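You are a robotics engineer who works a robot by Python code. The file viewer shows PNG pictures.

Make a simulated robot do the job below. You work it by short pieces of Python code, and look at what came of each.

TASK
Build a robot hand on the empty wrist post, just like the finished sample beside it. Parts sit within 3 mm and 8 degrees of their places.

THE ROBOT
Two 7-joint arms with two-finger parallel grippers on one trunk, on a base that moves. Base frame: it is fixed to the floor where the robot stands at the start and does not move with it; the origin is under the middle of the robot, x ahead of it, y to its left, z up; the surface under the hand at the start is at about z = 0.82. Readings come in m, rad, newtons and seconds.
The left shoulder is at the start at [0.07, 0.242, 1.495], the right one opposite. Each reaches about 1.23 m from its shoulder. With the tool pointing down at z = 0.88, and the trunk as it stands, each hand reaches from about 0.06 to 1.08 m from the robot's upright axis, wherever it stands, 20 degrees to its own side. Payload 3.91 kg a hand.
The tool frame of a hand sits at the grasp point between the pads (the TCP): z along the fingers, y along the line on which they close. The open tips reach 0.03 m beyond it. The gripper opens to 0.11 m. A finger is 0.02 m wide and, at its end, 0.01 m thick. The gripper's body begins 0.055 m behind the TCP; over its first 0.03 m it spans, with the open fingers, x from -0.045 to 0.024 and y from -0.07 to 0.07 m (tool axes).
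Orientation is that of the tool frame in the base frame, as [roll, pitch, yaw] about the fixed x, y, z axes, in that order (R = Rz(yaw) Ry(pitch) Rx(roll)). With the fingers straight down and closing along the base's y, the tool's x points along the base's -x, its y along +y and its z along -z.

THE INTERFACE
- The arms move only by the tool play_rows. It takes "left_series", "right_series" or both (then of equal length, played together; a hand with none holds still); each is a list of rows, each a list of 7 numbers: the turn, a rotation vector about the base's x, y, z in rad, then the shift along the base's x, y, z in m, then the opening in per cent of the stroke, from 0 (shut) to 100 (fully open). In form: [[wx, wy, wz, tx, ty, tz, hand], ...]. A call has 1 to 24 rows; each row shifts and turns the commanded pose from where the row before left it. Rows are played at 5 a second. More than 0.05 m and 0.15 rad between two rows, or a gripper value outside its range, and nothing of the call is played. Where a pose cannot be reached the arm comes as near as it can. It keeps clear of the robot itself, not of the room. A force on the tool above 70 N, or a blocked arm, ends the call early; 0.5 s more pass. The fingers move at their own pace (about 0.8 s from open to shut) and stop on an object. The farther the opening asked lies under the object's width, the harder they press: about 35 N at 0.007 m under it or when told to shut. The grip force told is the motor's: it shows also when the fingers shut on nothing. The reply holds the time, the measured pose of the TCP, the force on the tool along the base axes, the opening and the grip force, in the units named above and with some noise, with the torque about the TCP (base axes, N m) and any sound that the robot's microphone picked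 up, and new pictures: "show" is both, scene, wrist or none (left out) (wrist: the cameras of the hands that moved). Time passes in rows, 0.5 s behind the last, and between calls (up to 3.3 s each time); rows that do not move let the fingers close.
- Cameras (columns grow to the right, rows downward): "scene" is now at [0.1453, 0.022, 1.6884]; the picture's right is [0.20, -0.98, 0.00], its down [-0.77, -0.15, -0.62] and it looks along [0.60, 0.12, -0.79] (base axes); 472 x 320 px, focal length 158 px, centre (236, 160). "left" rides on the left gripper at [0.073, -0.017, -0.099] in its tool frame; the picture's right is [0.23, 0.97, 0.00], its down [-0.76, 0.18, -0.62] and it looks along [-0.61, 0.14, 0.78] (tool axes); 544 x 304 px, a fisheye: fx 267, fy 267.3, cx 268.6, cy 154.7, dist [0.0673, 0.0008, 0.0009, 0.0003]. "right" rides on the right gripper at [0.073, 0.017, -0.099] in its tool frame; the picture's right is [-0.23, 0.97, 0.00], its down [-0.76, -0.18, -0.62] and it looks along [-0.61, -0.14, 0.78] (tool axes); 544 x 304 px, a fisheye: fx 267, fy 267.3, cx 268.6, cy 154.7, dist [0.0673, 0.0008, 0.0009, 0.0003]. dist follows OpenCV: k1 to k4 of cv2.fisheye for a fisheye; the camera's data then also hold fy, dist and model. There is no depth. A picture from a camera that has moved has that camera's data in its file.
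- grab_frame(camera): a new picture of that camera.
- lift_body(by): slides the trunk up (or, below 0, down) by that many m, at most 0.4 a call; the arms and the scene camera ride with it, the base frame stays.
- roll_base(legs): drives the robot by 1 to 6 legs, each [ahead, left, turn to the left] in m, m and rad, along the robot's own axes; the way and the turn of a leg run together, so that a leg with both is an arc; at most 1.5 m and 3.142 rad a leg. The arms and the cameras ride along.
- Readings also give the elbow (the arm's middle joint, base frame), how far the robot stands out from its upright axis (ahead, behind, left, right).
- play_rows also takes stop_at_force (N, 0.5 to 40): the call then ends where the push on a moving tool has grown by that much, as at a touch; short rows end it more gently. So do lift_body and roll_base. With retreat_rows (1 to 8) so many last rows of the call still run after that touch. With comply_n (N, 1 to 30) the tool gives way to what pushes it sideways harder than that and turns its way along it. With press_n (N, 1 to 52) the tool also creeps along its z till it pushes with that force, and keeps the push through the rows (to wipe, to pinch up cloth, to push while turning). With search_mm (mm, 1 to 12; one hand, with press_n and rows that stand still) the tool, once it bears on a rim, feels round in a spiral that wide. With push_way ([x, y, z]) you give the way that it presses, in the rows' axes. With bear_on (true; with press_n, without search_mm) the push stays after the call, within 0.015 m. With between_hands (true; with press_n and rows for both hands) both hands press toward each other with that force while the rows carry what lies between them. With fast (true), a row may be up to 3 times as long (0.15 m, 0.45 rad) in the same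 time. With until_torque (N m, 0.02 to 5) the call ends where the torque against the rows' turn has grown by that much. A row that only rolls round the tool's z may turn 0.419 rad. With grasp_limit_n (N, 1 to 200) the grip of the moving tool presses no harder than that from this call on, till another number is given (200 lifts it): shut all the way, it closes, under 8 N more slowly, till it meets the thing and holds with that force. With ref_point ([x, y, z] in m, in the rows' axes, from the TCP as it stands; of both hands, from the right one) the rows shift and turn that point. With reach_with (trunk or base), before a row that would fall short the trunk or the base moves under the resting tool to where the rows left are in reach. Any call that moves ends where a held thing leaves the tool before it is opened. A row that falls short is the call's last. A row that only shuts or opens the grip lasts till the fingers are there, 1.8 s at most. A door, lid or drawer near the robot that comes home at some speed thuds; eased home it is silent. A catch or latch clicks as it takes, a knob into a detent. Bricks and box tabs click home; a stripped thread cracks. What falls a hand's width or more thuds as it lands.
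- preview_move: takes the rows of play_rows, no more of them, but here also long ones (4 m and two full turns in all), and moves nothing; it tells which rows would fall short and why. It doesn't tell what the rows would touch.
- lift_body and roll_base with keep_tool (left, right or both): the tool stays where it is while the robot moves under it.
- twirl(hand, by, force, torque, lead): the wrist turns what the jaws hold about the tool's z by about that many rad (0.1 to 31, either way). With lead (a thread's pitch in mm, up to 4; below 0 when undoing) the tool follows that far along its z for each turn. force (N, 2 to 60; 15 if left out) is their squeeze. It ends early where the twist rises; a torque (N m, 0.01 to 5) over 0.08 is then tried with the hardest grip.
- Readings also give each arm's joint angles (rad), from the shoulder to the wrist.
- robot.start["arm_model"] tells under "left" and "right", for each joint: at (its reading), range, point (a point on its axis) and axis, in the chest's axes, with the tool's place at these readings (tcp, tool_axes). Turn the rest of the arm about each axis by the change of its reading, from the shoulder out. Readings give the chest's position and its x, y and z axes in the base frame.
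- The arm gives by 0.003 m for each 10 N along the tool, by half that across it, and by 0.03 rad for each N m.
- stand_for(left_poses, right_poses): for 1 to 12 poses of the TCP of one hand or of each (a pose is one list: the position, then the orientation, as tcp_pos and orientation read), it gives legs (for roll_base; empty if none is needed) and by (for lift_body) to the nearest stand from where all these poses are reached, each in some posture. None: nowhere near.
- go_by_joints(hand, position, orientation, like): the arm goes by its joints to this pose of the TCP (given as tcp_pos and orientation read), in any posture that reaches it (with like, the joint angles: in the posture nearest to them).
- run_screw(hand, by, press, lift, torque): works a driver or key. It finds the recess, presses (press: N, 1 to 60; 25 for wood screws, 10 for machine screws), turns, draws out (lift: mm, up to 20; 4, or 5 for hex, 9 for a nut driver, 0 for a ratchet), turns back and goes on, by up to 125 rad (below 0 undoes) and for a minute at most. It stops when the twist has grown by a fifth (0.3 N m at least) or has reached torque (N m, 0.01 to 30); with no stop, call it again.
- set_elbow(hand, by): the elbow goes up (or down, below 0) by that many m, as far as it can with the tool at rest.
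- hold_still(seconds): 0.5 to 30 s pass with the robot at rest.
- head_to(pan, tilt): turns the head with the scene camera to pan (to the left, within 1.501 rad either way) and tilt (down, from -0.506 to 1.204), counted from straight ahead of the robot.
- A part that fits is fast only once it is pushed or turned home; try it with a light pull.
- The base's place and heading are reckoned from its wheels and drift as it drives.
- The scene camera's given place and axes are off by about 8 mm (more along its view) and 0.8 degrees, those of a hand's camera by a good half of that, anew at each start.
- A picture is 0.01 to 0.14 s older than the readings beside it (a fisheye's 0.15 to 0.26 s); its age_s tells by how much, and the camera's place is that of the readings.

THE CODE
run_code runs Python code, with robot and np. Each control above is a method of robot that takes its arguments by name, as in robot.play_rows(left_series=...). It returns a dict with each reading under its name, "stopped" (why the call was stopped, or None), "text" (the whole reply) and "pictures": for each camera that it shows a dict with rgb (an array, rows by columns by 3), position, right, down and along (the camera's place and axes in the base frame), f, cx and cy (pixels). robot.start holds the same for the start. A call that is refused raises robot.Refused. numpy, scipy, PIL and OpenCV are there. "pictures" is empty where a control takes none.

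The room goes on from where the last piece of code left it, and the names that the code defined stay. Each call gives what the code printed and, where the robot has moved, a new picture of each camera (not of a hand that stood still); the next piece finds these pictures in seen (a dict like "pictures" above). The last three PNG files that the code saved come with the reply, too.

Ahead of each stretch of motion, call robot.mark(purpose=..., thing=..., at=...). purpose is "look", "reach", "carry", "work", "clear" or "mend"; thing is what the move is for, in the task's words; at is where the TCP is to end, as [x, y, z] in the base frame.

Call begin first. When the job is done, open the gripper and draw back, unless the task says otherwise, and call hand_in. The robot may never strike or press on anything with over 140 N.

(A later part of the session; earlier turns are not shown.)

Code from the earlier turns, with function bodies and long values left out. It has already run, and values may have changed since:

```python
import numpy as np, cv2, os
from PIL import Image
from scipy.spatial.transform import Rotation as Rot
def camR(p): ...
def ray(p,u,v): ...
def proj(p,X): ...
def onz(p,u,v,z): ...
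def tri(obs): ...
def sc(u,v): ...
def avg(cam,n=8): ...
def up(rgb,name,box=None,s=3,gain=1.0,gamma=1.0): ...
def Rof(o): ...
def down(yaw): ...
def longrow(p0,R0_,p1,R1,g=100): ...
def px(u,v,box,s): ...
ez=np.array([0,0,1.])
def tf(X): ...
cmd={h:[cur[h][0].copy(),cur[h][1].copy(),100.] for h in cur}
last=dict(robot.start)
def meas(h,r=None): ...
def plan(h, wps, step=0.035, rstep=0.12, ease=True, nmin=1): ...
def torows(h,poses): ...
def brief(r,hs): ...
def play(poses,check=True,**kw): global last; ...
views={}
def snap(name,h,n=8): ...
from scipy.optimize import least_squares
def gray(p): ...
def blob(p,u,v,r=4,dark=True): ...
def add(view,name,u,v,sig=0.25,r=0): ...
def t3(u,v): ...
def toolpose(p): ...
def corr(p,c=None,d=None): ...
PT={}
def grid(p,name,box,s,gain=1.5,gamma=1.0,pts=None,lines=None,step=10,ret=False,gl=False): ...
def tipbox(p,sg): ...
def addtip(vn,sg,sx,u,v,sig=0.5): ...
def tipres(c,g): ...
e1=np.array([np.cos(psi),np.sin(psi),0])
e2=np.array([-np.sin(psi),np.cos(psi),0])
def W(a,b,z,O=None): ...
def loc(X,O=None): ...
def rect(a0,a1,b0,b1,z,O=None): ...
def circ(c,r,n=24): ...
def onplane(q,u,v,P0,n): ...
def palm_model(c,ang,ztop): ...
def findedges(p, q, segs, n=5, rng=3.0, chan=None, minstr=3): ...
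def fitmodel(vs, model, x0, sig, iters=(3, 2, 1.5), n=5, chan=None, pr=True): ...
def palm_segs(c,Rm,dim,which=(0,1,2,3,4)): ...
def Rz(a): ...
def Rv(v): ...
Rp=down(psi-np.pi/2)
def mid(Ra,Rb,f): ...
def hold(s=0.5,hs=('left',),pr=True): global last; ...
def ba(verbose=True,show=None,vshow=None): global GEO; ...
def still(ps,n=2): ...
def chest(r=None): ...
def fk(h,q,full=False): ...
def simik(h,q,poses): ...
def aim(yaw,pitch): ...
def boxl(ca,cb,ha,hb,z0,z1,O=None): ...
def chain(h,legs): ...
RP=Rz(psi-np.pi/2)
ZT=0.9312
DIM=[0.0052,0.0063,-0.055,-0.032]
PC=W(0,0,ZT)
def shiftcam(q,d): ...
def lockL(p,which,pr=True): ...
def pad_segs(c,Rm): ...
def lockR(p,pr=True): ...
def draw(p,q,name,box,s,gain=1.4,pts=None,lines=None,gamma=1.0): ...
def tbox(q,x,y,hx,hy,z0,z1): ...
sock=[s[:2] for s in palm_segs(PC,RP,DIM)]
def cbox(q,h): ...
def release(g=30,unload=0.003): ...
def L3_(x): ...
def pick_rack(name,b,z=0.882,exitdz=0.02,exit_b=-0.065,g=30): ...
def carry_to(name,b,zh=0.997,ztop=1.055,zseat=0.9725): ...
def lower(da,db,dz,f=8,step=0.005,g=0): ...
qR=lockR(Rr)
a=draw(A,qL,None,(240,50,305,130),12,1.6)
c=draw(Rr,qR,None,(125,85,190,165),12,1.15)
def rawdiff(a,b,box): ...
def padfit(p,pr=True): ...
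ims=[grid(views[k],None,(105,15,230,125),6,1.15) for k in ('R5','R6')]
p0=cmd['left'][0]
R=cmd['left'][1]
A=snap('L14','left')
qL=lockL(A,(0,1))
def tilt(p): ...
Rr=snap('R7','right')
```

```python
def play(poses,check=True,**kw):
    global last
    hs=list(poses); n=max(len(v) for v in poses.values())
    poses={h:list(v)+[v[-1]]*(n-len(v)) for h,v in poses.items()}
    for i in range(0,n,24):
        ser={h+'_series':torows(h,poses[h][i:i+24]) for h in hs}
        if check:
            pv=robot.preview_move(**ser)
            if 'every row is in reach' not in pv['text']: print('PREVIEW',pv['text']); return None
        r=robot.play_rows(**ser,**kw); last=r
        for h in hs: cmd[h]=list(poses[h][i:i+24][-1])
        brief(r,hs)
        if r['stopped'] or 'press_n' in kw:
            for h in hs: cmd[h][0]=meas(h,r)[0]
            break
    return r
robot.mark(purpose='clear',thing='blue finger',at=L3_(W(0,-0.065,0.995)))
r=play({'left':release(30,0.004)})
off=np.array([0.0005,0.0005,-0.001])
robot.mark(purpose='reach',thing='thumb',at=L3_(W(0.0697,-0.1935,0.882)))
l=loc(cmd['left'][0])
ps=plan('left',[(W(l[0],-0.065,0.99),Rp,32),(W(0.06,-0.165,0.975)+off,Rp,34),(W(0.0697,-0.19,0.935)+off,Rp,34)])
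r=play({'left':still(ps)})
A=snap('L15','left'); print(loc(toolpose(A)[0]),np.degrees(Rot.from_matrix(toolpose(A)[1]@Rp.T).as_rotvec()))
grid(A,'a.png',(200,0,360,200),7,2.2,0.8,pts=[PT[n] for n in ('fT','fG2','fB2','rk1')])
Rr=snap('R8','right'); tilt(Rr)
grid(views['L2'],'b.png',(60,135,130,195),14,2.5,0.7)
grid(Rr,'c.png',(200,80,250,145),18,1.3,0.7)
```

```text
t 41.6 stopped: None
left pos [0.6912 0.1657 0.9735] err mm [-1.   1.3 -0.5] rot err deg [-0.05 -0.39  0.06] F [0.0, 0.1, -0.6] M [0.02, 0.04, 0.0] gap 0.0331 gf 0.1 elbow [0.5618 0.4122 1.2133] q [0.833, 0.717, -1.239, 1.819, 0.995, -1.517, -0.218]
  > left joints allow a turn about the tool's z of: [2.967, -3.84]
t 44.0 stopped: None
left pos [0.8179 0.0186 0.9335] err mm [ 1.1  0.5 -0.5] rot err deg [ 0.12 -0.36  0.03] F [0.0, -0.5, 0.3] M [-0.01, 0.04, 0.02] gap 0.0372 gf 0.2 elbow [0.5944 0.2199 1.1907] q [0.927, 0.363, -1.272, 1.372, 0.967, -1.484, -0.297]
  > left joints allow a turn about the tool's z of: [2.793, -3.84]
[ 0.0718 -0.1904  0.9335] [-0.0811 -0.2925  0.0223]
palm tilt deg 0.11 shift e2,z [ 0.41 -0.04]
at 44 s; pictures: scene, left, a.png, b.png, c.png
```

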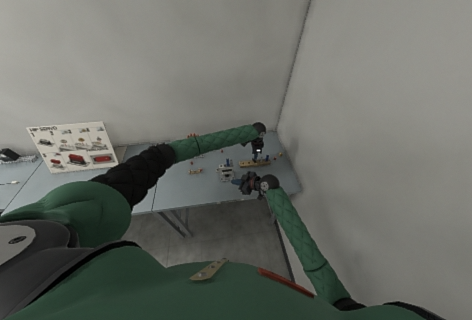

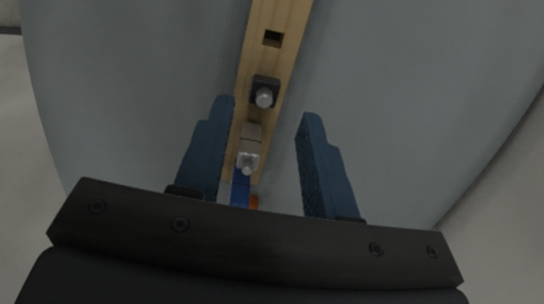

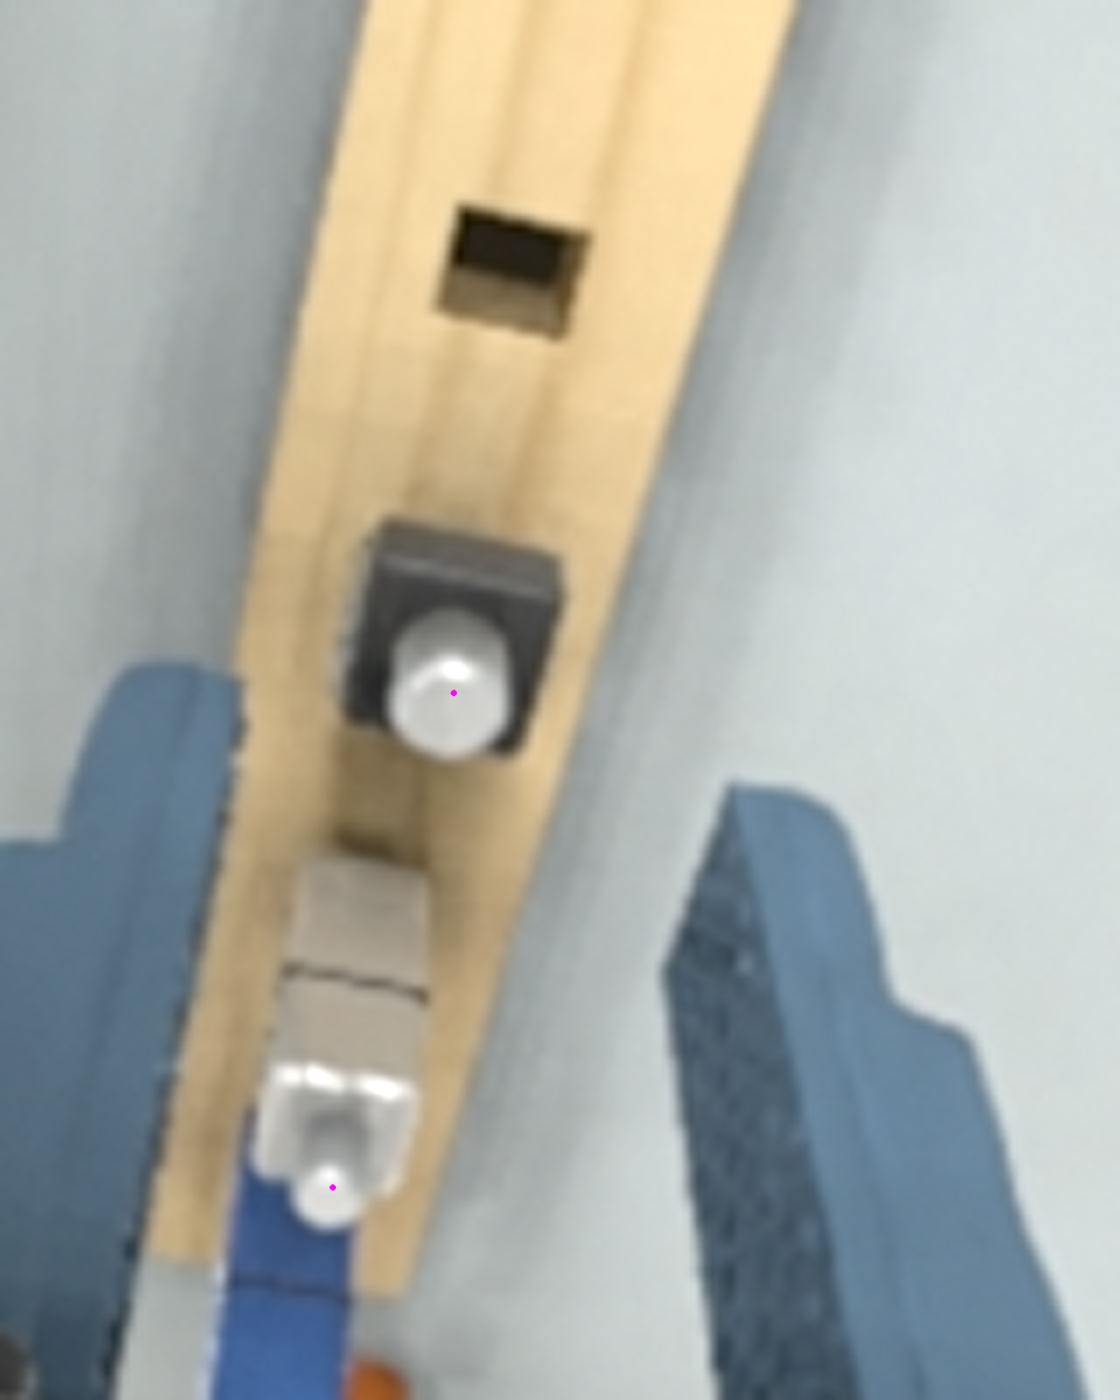

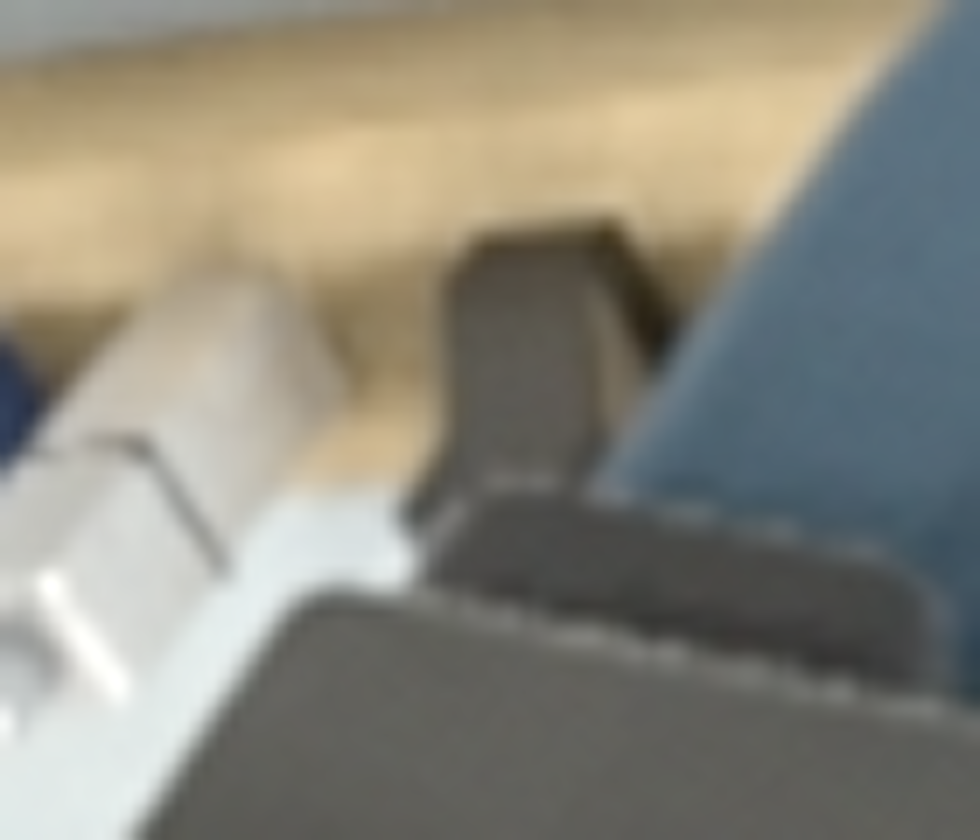

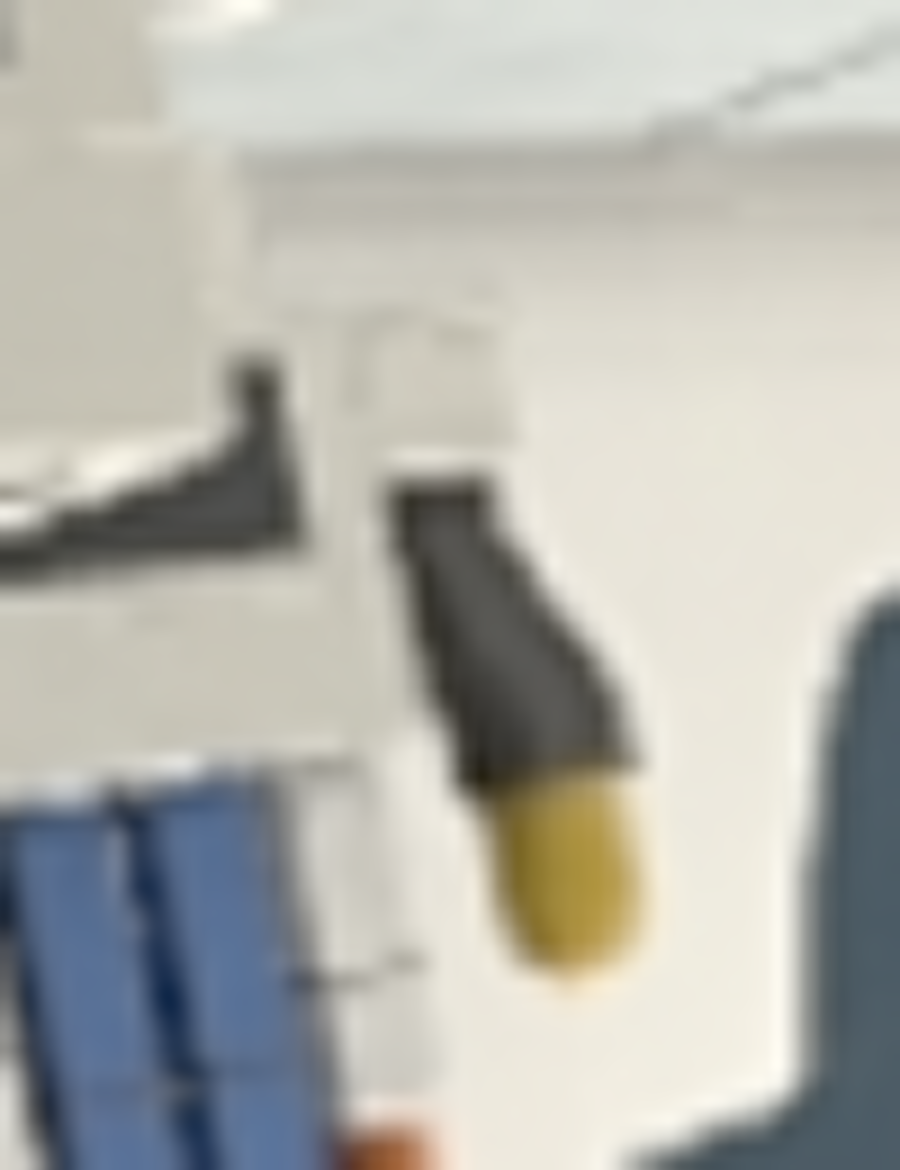

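```python
def hole_segs(c,wa=0.0063,wb=0.0052):
    cs=[c+sa*wb*(-e2)+sn*wa*e1 for sa,sn in ((-1,-1),(1,-1),(1,1),(-1,1),(-1,-1))]
    return [(a,b,-1) for a,b in zip(cs[:-1],cs[1:])]
def lockRack(p,bs,pr=True):
    p.pop('d',None); q=corr(p)
    md=lambda x,i: sum([hole_segs(W(0.0697,b,0.8405)+x[:3],x[3],x[4]) for b in bs],[])
    x=fitmodel([(p,q)],md,[0,0,0,.0063,.0052],np.array([.002,.002,.0005,.0005,.0005]),pr=pr)
    if pr: print('rack seen off',np.round(tf(x[:3])*1000,2),x[3:])
    return shiftcam(q,-x[:3])
q=lockRack(views['L15'],[-0.1605]); print(loc(q['T']))
off=cmd['left'][0]-q['T']; print(off)
Rc=Rv(np.radians([0.0,0.2,0]))@Rp
tg=W(0.0697,-0.190,0.879)+off
ps=plan('left',[(tg+0.03*ez,Rc,30),(tg,Rc,28)],step=0.02)+[(tg,Rc,28),(tg,Rc,0)]
r=play({'left':ps})
A=snap('L16','left'); print(loc(toolpose(A)[0])); q16=lockRack(A,[-0.1605]); print(loc(q16['T']))
tangT=q16['RT'].T@(W(0.0697,-0.2005,0.8405)-q16['T']); print('shoulder in tool',tangT)
grid(A,'a.png',(200,0,360,200),6,2.0,0.8)
```

```text
n [20] rms px 0.09 sd [0.1  0.12 0.5  0.07 0.07]
rack seen off [-0.04 -1.29  0.04] [0.0068 0.0058]
[ 0.0718 -0.1891  0.9335]
[-0.0012 -0.0011  0.0005]
t 45.7 stopped: None
left pos [0.8153 0.0158 0.88  ] err mm [ 0.1 -0.7  0.5] rot err deg [ 0.07 -0.21  0.15] F [-0.4, -0.2, 1.5] M [-0.01, 0.0, 0.01] gap 0.0174 gf 34.5 elbow [0.5796 0.206  1.1709] q [0.887, 0.332, -1.286, 1.29, 0.937, -1.419, -0.326]
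  > left joints allow a turn about the tool's z of: [2.793, -3.665]
[ 0.0689 -0.1914  0.8811]
n [20] rms px 0.11 sd [0.13 0.14 0.5  0.06 0.06]
rack seen off [ 0.74 -0.52  0.05] [0.0069 0.0059]
[ 0.0681 -0.1909  0.881 ]
shoulder in tool [-0.0097  0.0016  0.0405]
at 46 s; pictures: scene, left, a.png
```

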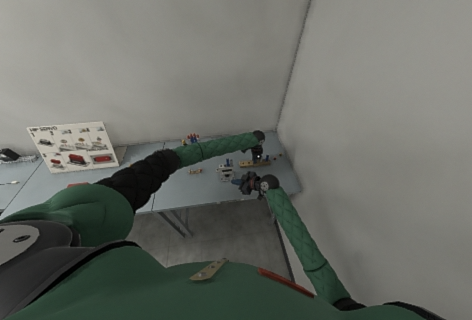

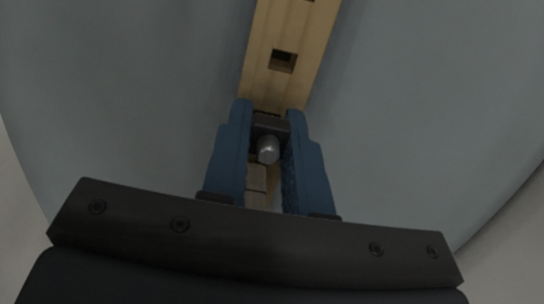

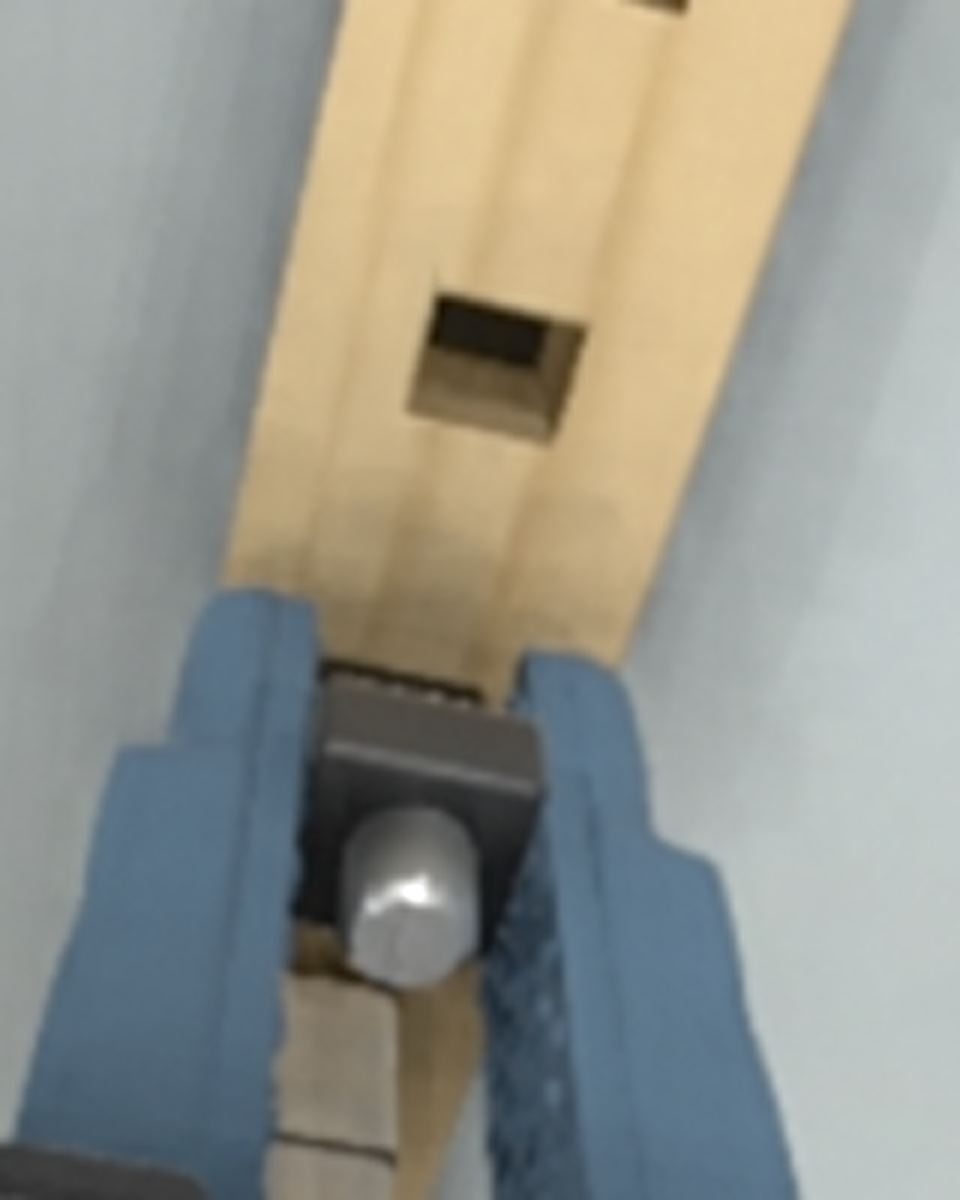

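```python
robot.mark(purpose='carry',thing='thumb',at=L3_(W(0,0.0647,0.94)))
p0=cmd['left'][0].copy(); off=np.array([-0.0008,-0.0005,-0.0005])
wps=[(p0+0.06*ez,Rc,0),(W(0.07,-0.12,0.975),Rc,0),(W(0.065,0.03,0.985),Rc,0),(W(0.035,0.066,0.982),Rc,0),(W(0.003,0.066,0.975),Rc,0),(W(0,0.0647,0.964)+off,Rc,0)]
ps=chain('left',[([(p0+0.024*ez,Rc,0)],dict(step=0.012,ease=False)),(wps,dict(step=0.035))])
r=play({'left':still(ps)})
A=snap('L17','left'); Rr=snap('R9','right'); print(loc(toolpose(A)[0]))
grid(A,'a.png',(200,0,360,210),6,1.5)
grid(Rr,'b.png',(170,40,270,170),10,1.2)
```

```text
t 50.3 stopped: None
left pos [0.6652 0.2359 0.9633] err mm [-1.5  0.7 -0.2] rot err deg [ 0.01 -0.23  0.15] F [0.7, -0.3, -0.1] M [0.0, 0.0, 0.02] gap 0.0173 gf 34.9 elbow [0.5347 0.4741 1.2326] q [0.785, 0.843, -1.225, 1.871, 1.007, -1.463, -0.269]
  > left joints allow a turn about the tool's z of: [2.793, -4.014]
[-0.      0.0651  0.9636]
at 50 s; pictures: scene, left, a.png, b.png
```

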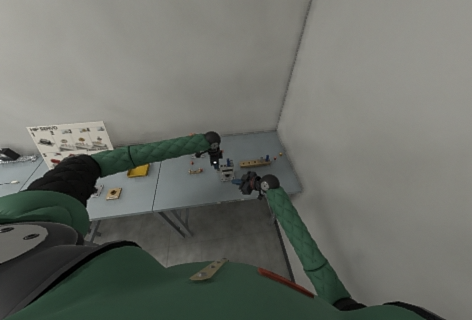

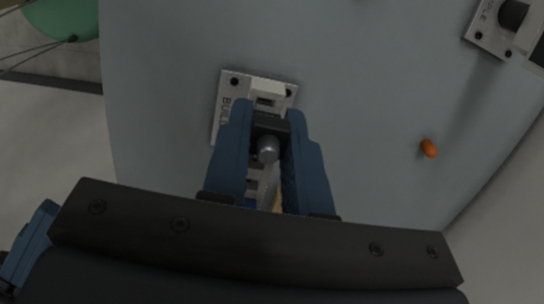

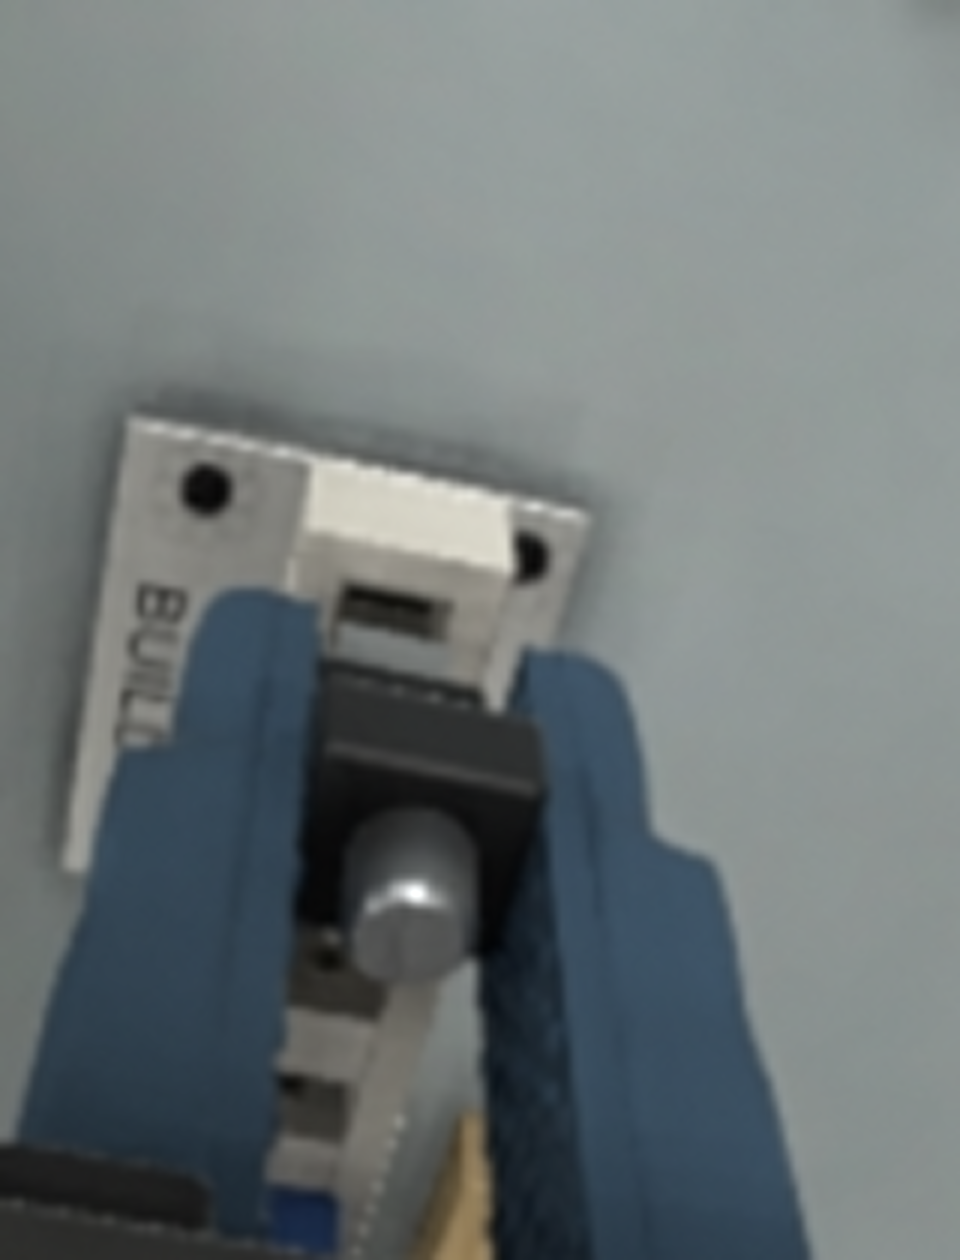

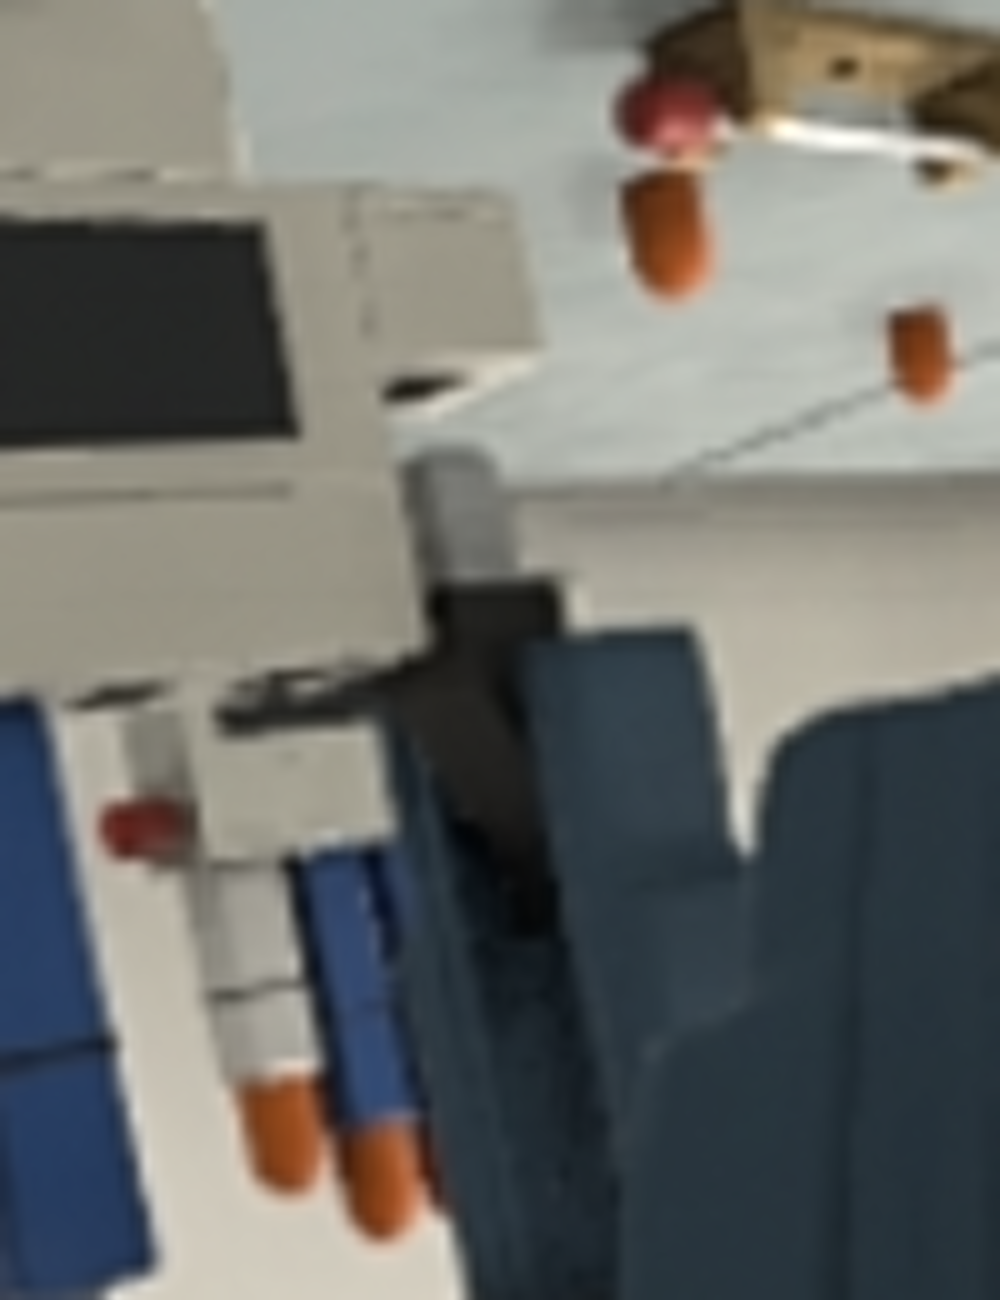

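```python
p=views['L17']; p.pop('d',None); q=corr(p)
md=lambda x,i: [palm_segs(PC+x,RP,DIM,(4,))[k] for k in (3,)]
# lock on the socket's near corners and the plate screw
c0=PC+RP@np.array([-0.055-0.0052,-0.0063,-0.032]); c1=PC+RP@np.array([-0.055-0.0052,0.0063,-0.032])
ob=[px(343,581,(200,0),6),px(455,601,(200,0),6)]
s=least_squares(lambda d:np.concatenate([(proj(shiftcam(q,d),[c0,c1])-ob).ravel()/0.3,d/[.002,.002,.0005]]),np.zeros(3),x_scale=.001)
qL=shiftcam(q,s.x); print(tf(s.x),loc(qL['T']),s.fun[:4]*.3, proj(qL,PT['b2']),blob(p,233.9,81,6))
qR=lockR(views['R9'])
ln=tbox(qL,-0.0097,0.0003,0.005,0.006,0.0405,0.0555)+sock
a=draw(p,qL,None,(240,75,300,135),14,1.6,lines=ln); b=draw(views['R9'],qR,None,(190,60,240,120),14,1.2,lines=ln)
Image.fromarray(np.hstack([a,b])).save('a.png')
a=draw(p,qL,None,(240,75,300,135),14,1.6); b=draw(views['R9'],qR,None,(190,60,240,120),14,1.2)
Image.fromarray(np.hstack([a,b])).save('b.png')
```

```text
[-0.0008 -0.0003 -0.    ] [-0.0008  0.0649  0.9636] [ 0.2066 -0.2685 -0.223   0.2653] [[233.803   81.2148]] (np.float64(233.98105101665453), np.float64(81.21119082380585))
n [36] rms px 0.14 sd [0.4  0.43 0.18]
pad seen off by (e1,e2,z) mm [-1.5   3.02  1.05]
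at 50 s; pictures: a.png, b.png
```

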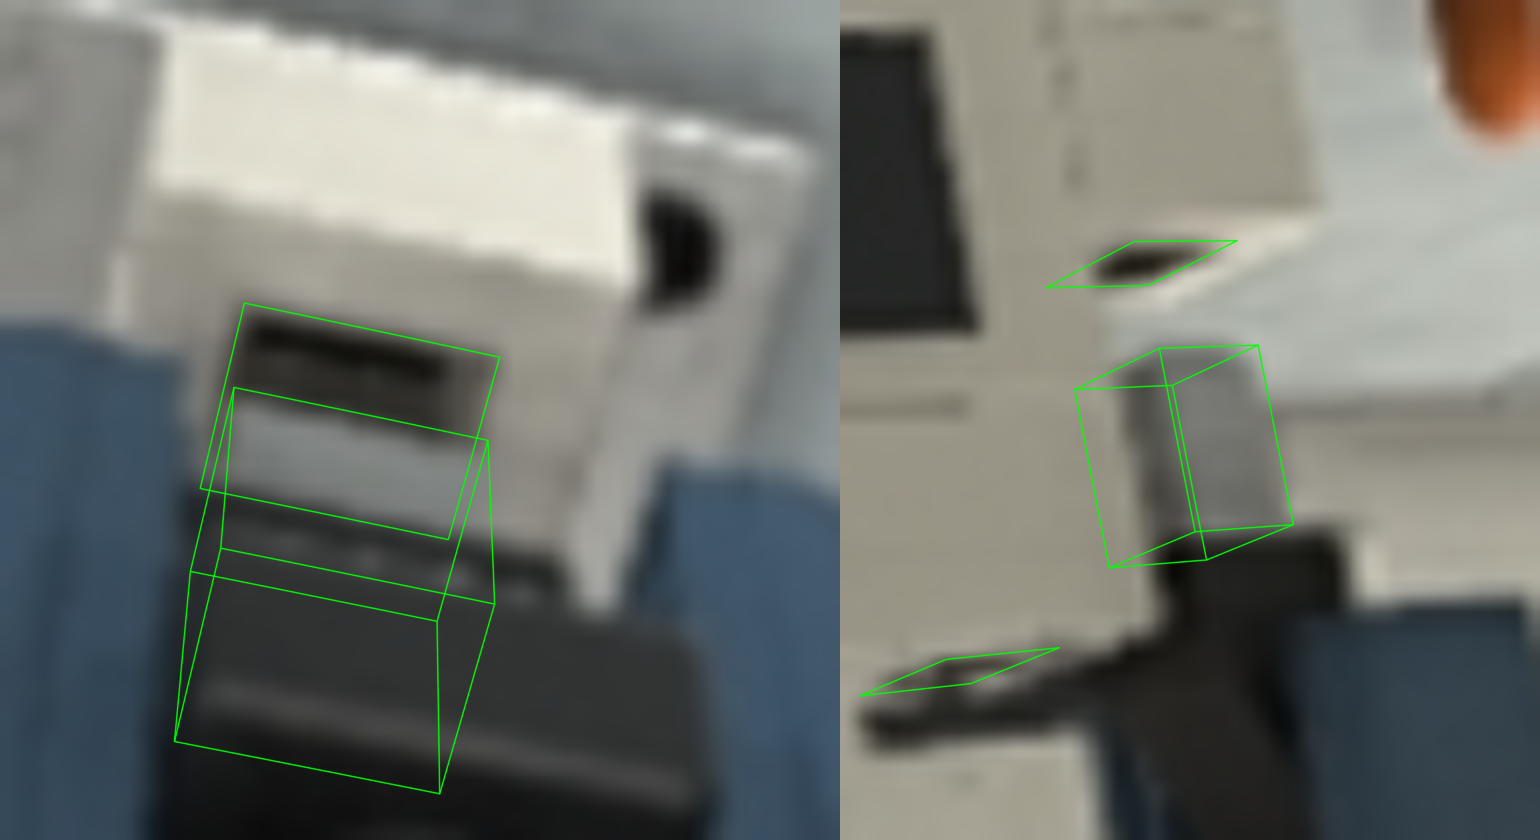

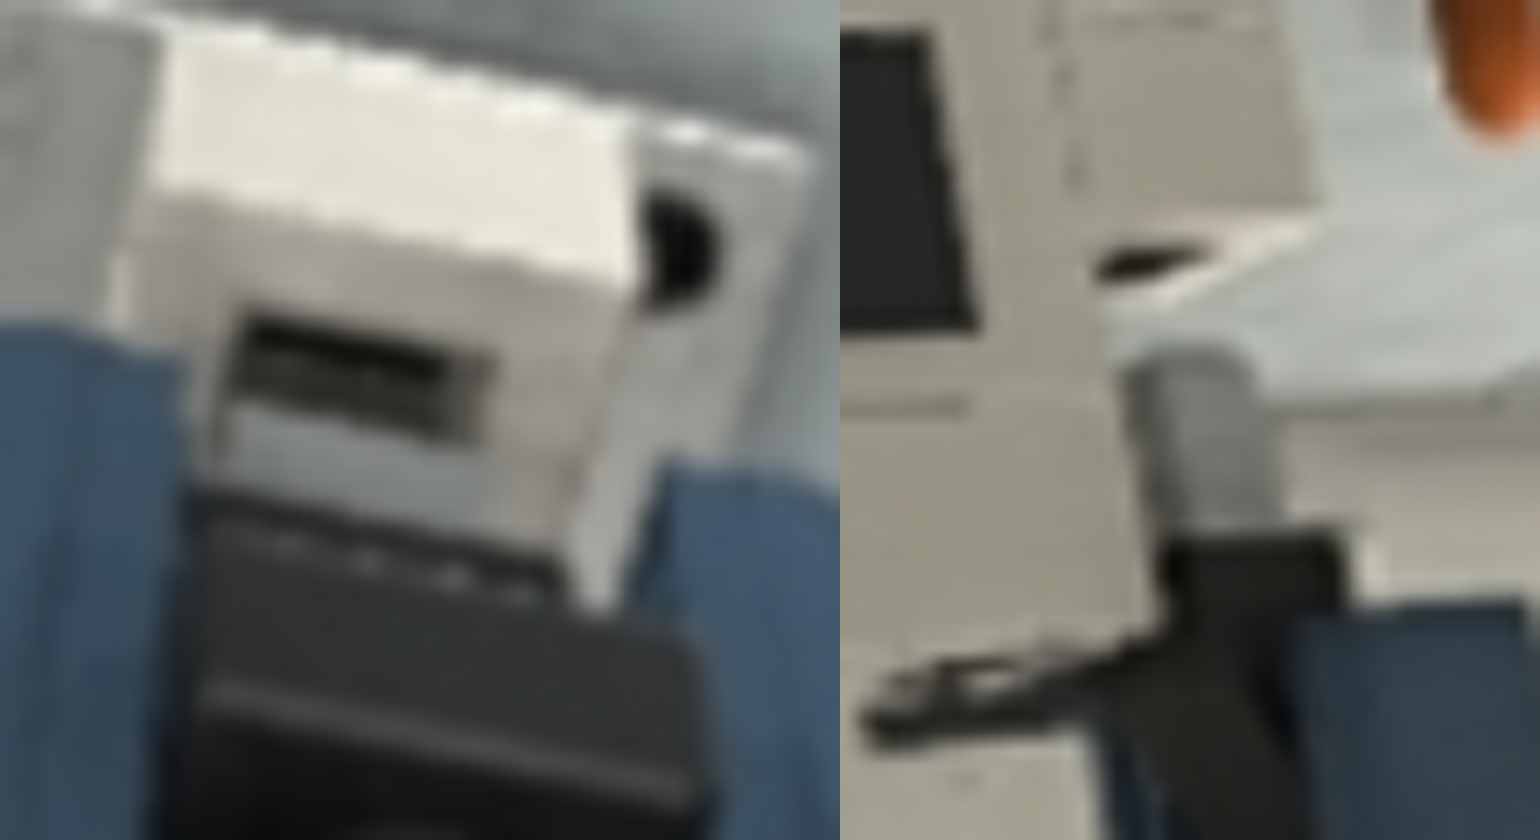

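```python
r=lower(0.0005,0.0,0.026,f=10)
Rr=snap('R10','right'); tilt(Rr); grid(Rr,'a.png',(100,30,260,190),6,1.15)
```

```text
t 52.0 stopped: None
left pos [0.6671 0.2366 0.9392] err mm [-0.1  1.2  1.7] rot err deg [-0.19 -0.17 -0.02] F [-1.9, 2.0, 7.2] M [-0.17, 0.1, -0.04] gap 0.0173 gf 34.8 elbow [0.5287 0.4698 1.2233] q [0.766, 0.829, -1.232, 1.834, 0.991, -1.431, -0.286]
  > left joints allow a turn about the tool's z of: [2.793, -4.363]
  > heard: snap
[-0.0001  0.0657  0.9392]
palm tilt deg -0.5 shift e2,z [-0.31  0.17]
at 52 s; pictures: scene, left, a.png
```

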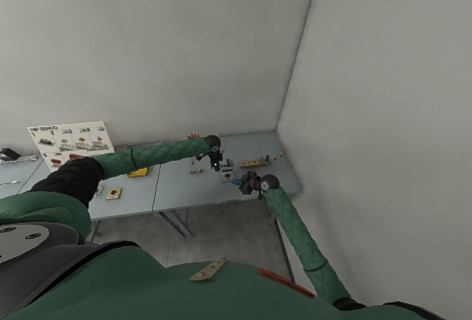

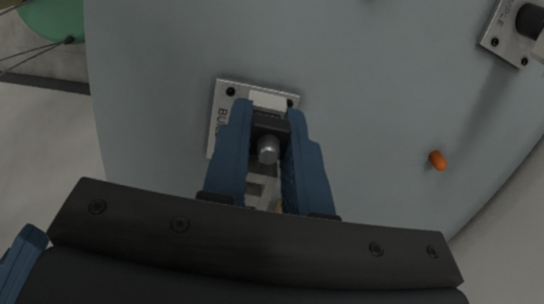

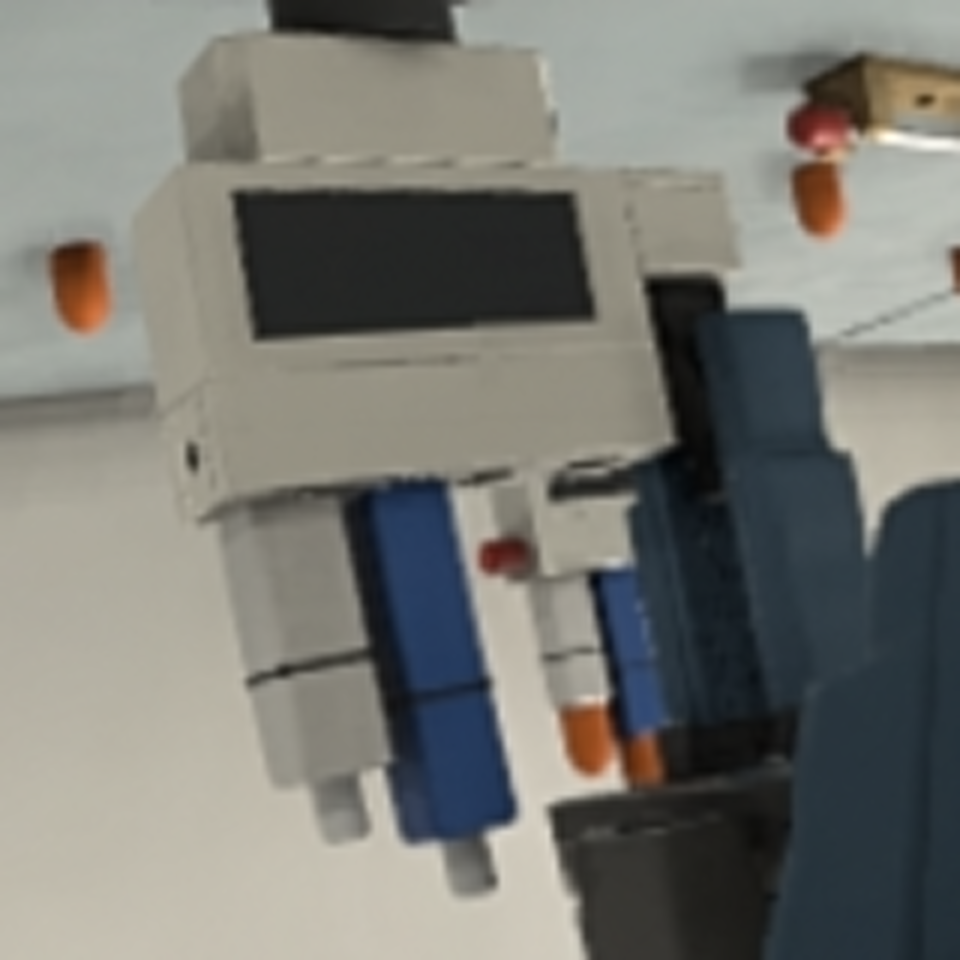

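```python
robot.mark(purpose='clear',thing='thumb',at=L3_(W(0,0.066,0.99)))
p0=cmd['left'][0]+0.002*ez
r=play({'left':[(p0,Rc,32),(p0+0.012*ez,Rc,32),(p0+0.035*ez,Rc,32),(p0+0.052*ez,Rc,32)]})
robot.mark(purpose='reach',thing='blue finger',at=L3_(W(0.069,-0.28,0.882)))
off=np.array([-0.0002,-0.0005,-0.0005])
ps=plan('left',[(W(0.055,0.05,1.0),Rc,32),(W(0.072,-0.02,1.0),Rc,32),(W(0.07,-0.255,0.975),Rc,32),(W(0.0692,-0.28,0.943)+off,Rc,32)],step=0.04)
r=play({'left':still(ps)})
A=snap('L18','left'); q=lockRack(A,[-0.2005]) if 0 else corr(A); print(loc(q['T']))
grid(A,'a.png',(150,0,400,220),5,1.6,pts=[PT[n] for n in ('fG2','fB2')])
```

```text
t 53.2 stopped: None
left pos [0.6678 0.236  0.9913] err mm [ 0.6  0.6 -0.2] rot err deg [-0.1  -0.27 -0.2 ] F [-0.3, 0.3, -0.3] M [0.0, -0.01, -0.03] gap 0.0351 gf 0.0 elbow [0.5411 0.478  1.2407] q [0.803, 0.852, -1.203, 1.902, 1.031, -1.501, -0.265]
  > left joints allow a turn about the tool's z of: [2.793, -3.84]
t 57.0 stopped: None
left pos [ 0.8459 -0.066   0.9427] err mm [0.9 2.2 0.2] rot err deg [ 0.01 -0.23 -0.2 ] F [-0.7, 0.5, 0.9] M [0.02, 0.04, 0.0] gap 0.0351 gf 0.1 elbow [0.5931 0.1319 1.201 ] q [0.969, 0.202, -1.281, 1.208, 0.963, -1.487, -0.3]
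  > left joints allow a turn about the tool's z of: [2.793, -3.665]
[ 0.0692 -0.2796  0.9415]
at 57 s; pictures: scene, left, a.png
```

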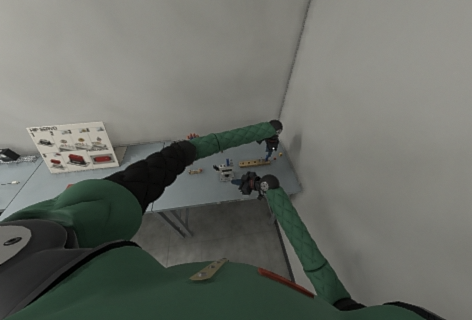

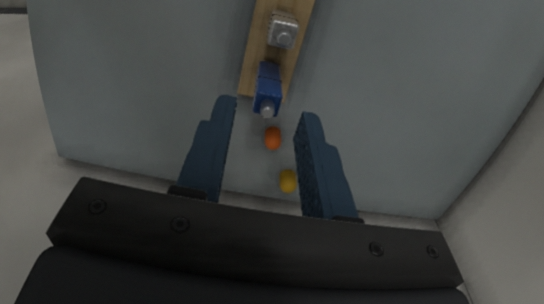

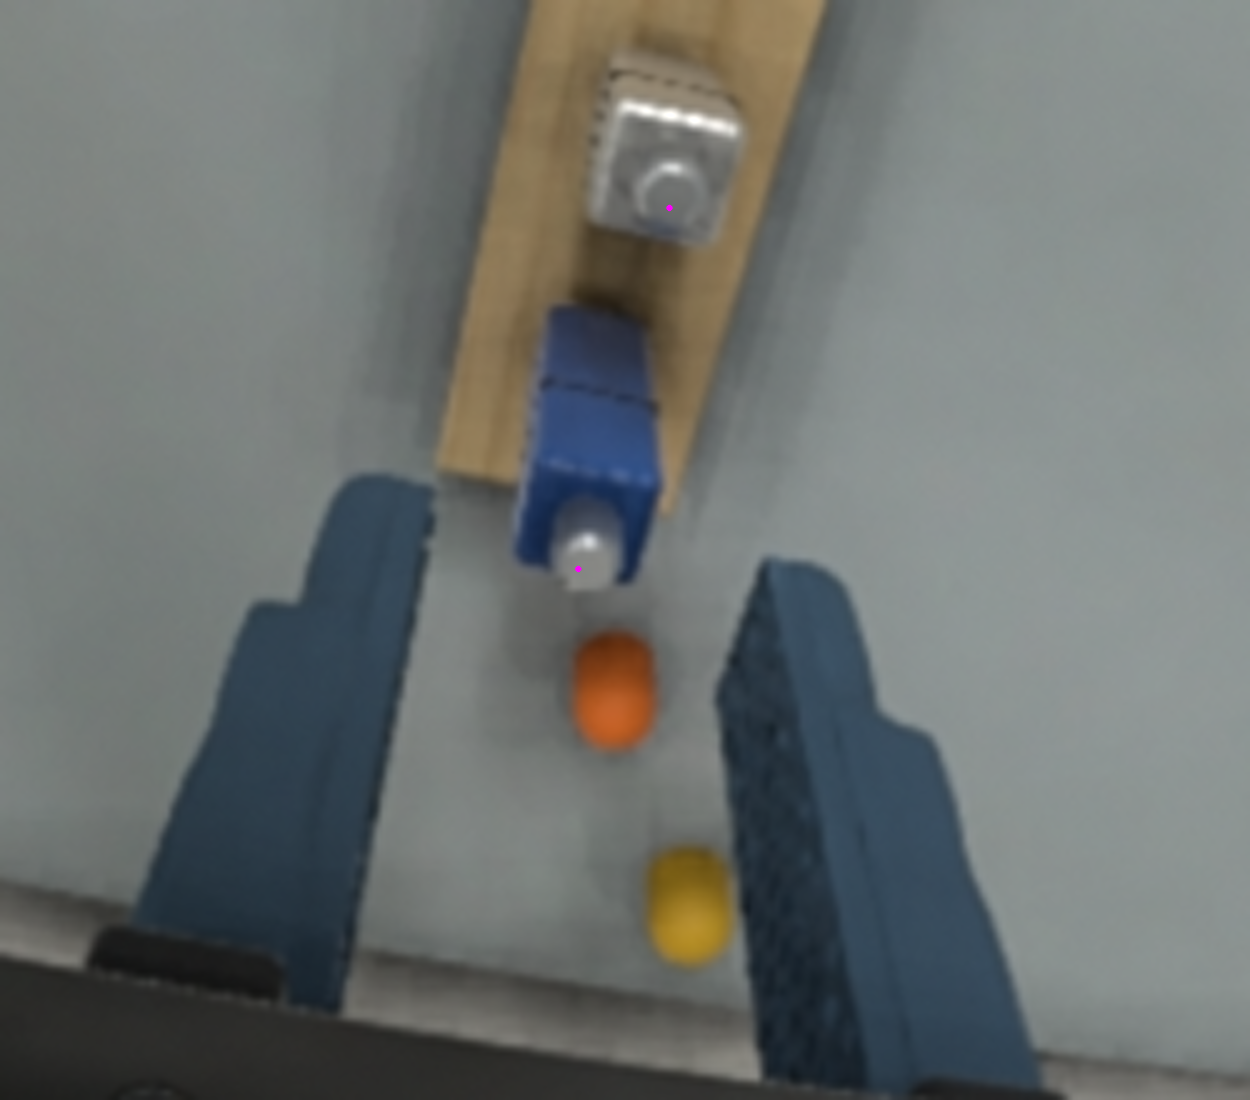

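```python
q=corr(views['L18'])
X=onz(q,*px(587,562,(150,0),5),0.9065); Xg=onz(q,*px(671,196,(150,0),5),0.892); print(loc(X),loc(Xg))
d=X-q['T']; d[2]=0.882-q['T'][2]-0.0005; print(tf(d))
tg=cmd['left'][0]+d
ps=plan('left',[(tg+0.035*ez,Rc,30),(tg,Rc,28)],step=0.02)+[(tg,Rc,28),(tg,Rc,0)]
r=play({'left':ps})
A=snap('L19','left'); print(loc(toolpose(A)[0]))
grid(A,'a.png',(170,0,390,230),4,1.4)
```

```text
[ 0.0694 -0.2785  0.9065] [ 0.0695 -0.2391  0.892 ]
[ 0.0001  0.001  -0.06  ]
t 58.9 stopped: None
left pos [ 0.8426 -0.0651  0.8816] err mm [-2.2  2.1 -0.9] rot err deg [-0.1  -0.27 -0.2 ] F [0.0, 0.7, 0.5] M [0.03, 0.01, -0.01] gap 0.015 gf 35.1 elbow [0.5791 0.1186 1.1769] q [0.925, 0.171, -1.293, 1.11, 0.932, -1.41, -0.342]
  > left joints allow a turn about the tool's z of: [2.618, -3.491]
[ 0.0695 -0.2785  0.8828]
at 59 s; pictures: scene, left, a.png
```

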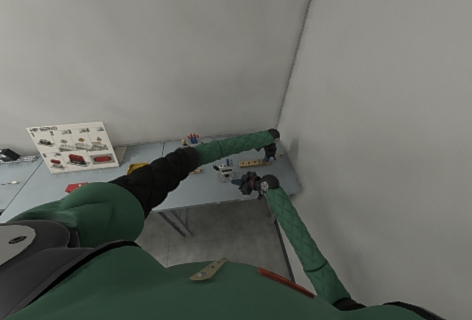

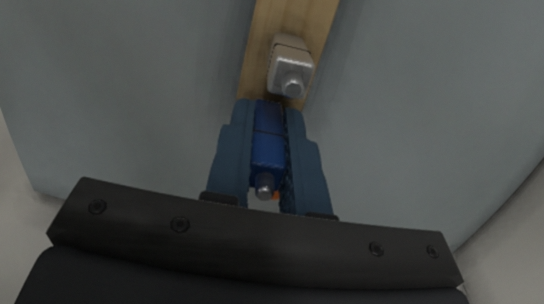

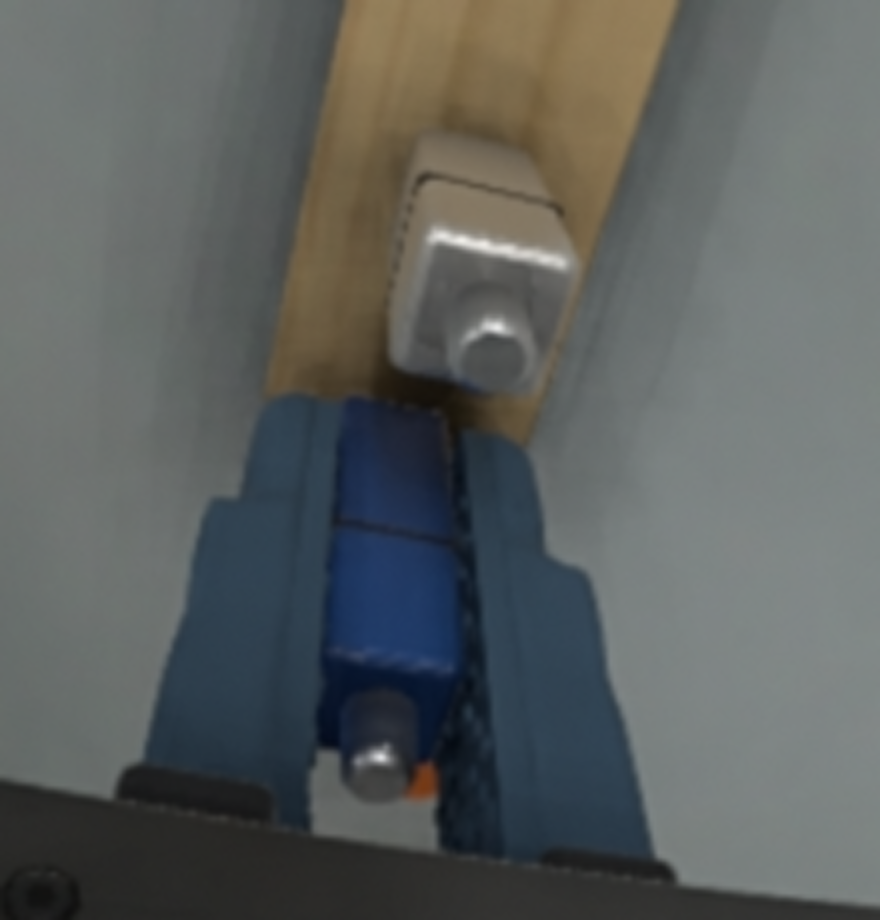

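```python
def carry_behind(name,b,bt,zh=0.998):
    robot.mark(purpose='carry',thing=name,at=L3_(W(0,bt,0.973)))
    p0=cmd['left'][0].copy(); l=loc(p0)
    wps=[(p0+0.075*ez,Rc,0),(W(0.07,l[1]+0.05,0.99),Rc,0),(W(0.065,b-0.015,1.008),Rc,0),(W(0.04,b+0.014,1.008),Rc,0),(W(0.004,b+0.012,1.005),Rc,0),(W(0,bt,zh)+off,Rc,0)]
    ps=chain('left',[([(p0+0.024*ez,Rc,0)],dict(step=0.012,ease=False)),(wps[:-2],dict(step=0.04,ease=False)),(wps[-2:],dict(step=0.016))])
    return play({'left':still(ps)})
off=np.array([0.0,-0.0008,0.0])
r=carry_behind('blue finger',0.01,0.0126)
A=snap('L20','left'); Rr=snap('R11','right')
qL=lockL(A,(0,)); qR=lockR(Rr); print('TCP',loc(qL['T']))
ln=tbox(qL,-0.0026,0,0.0078,0.0078,-0.015,0.042)+tbox(qL,-0.0026,0,0.005,0.006,0.042,0.059)+sock
a=draw(A,qL,None,(235,40,305,140),12,1.6,lines=ln); b=draw(Rr,qR,None,(150,70,215,170),12,1.15,lines=ln)
Image.fromarray(np.hstack([a,b])).save('a.png')
```

```text
t 63.5 stopped: None
left pos [0.6852 0.1871 0.9974] err mm [ 0.7  1.5 -0.6] rot err deg [-0.14 -0.15 -0.2 ] F [0.6, -0.4, 0.5] M [0.01, -0.02, 0.02] gap 0.015 gf 34.7 elbow [0.5564 0.436  1.2246] q [0.831, 0.763, -1.21, 1.866, 1.021, -1.543, -0.229]
  > left joints allow a turn about the tool's z of: [2.793, -3.665]
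n [20] rms px 0.14 sd [0.31 0.23 0.64 2.   2.   9.51]
palm seen off by (e1,e2,z) mm [ 1.03 -1.53  0.12] rot deg [ 0.01  0.   -0.17]
n [36] rms px 0.15 sd [0.4  0.43 0.18]
pad seen off by (e1,e2,z) mm [ 0.44  1.72 -0.13]
TCP [0.0002 0.0153 0.9973]
at 64 s; pictures: scene, left, a.png
```

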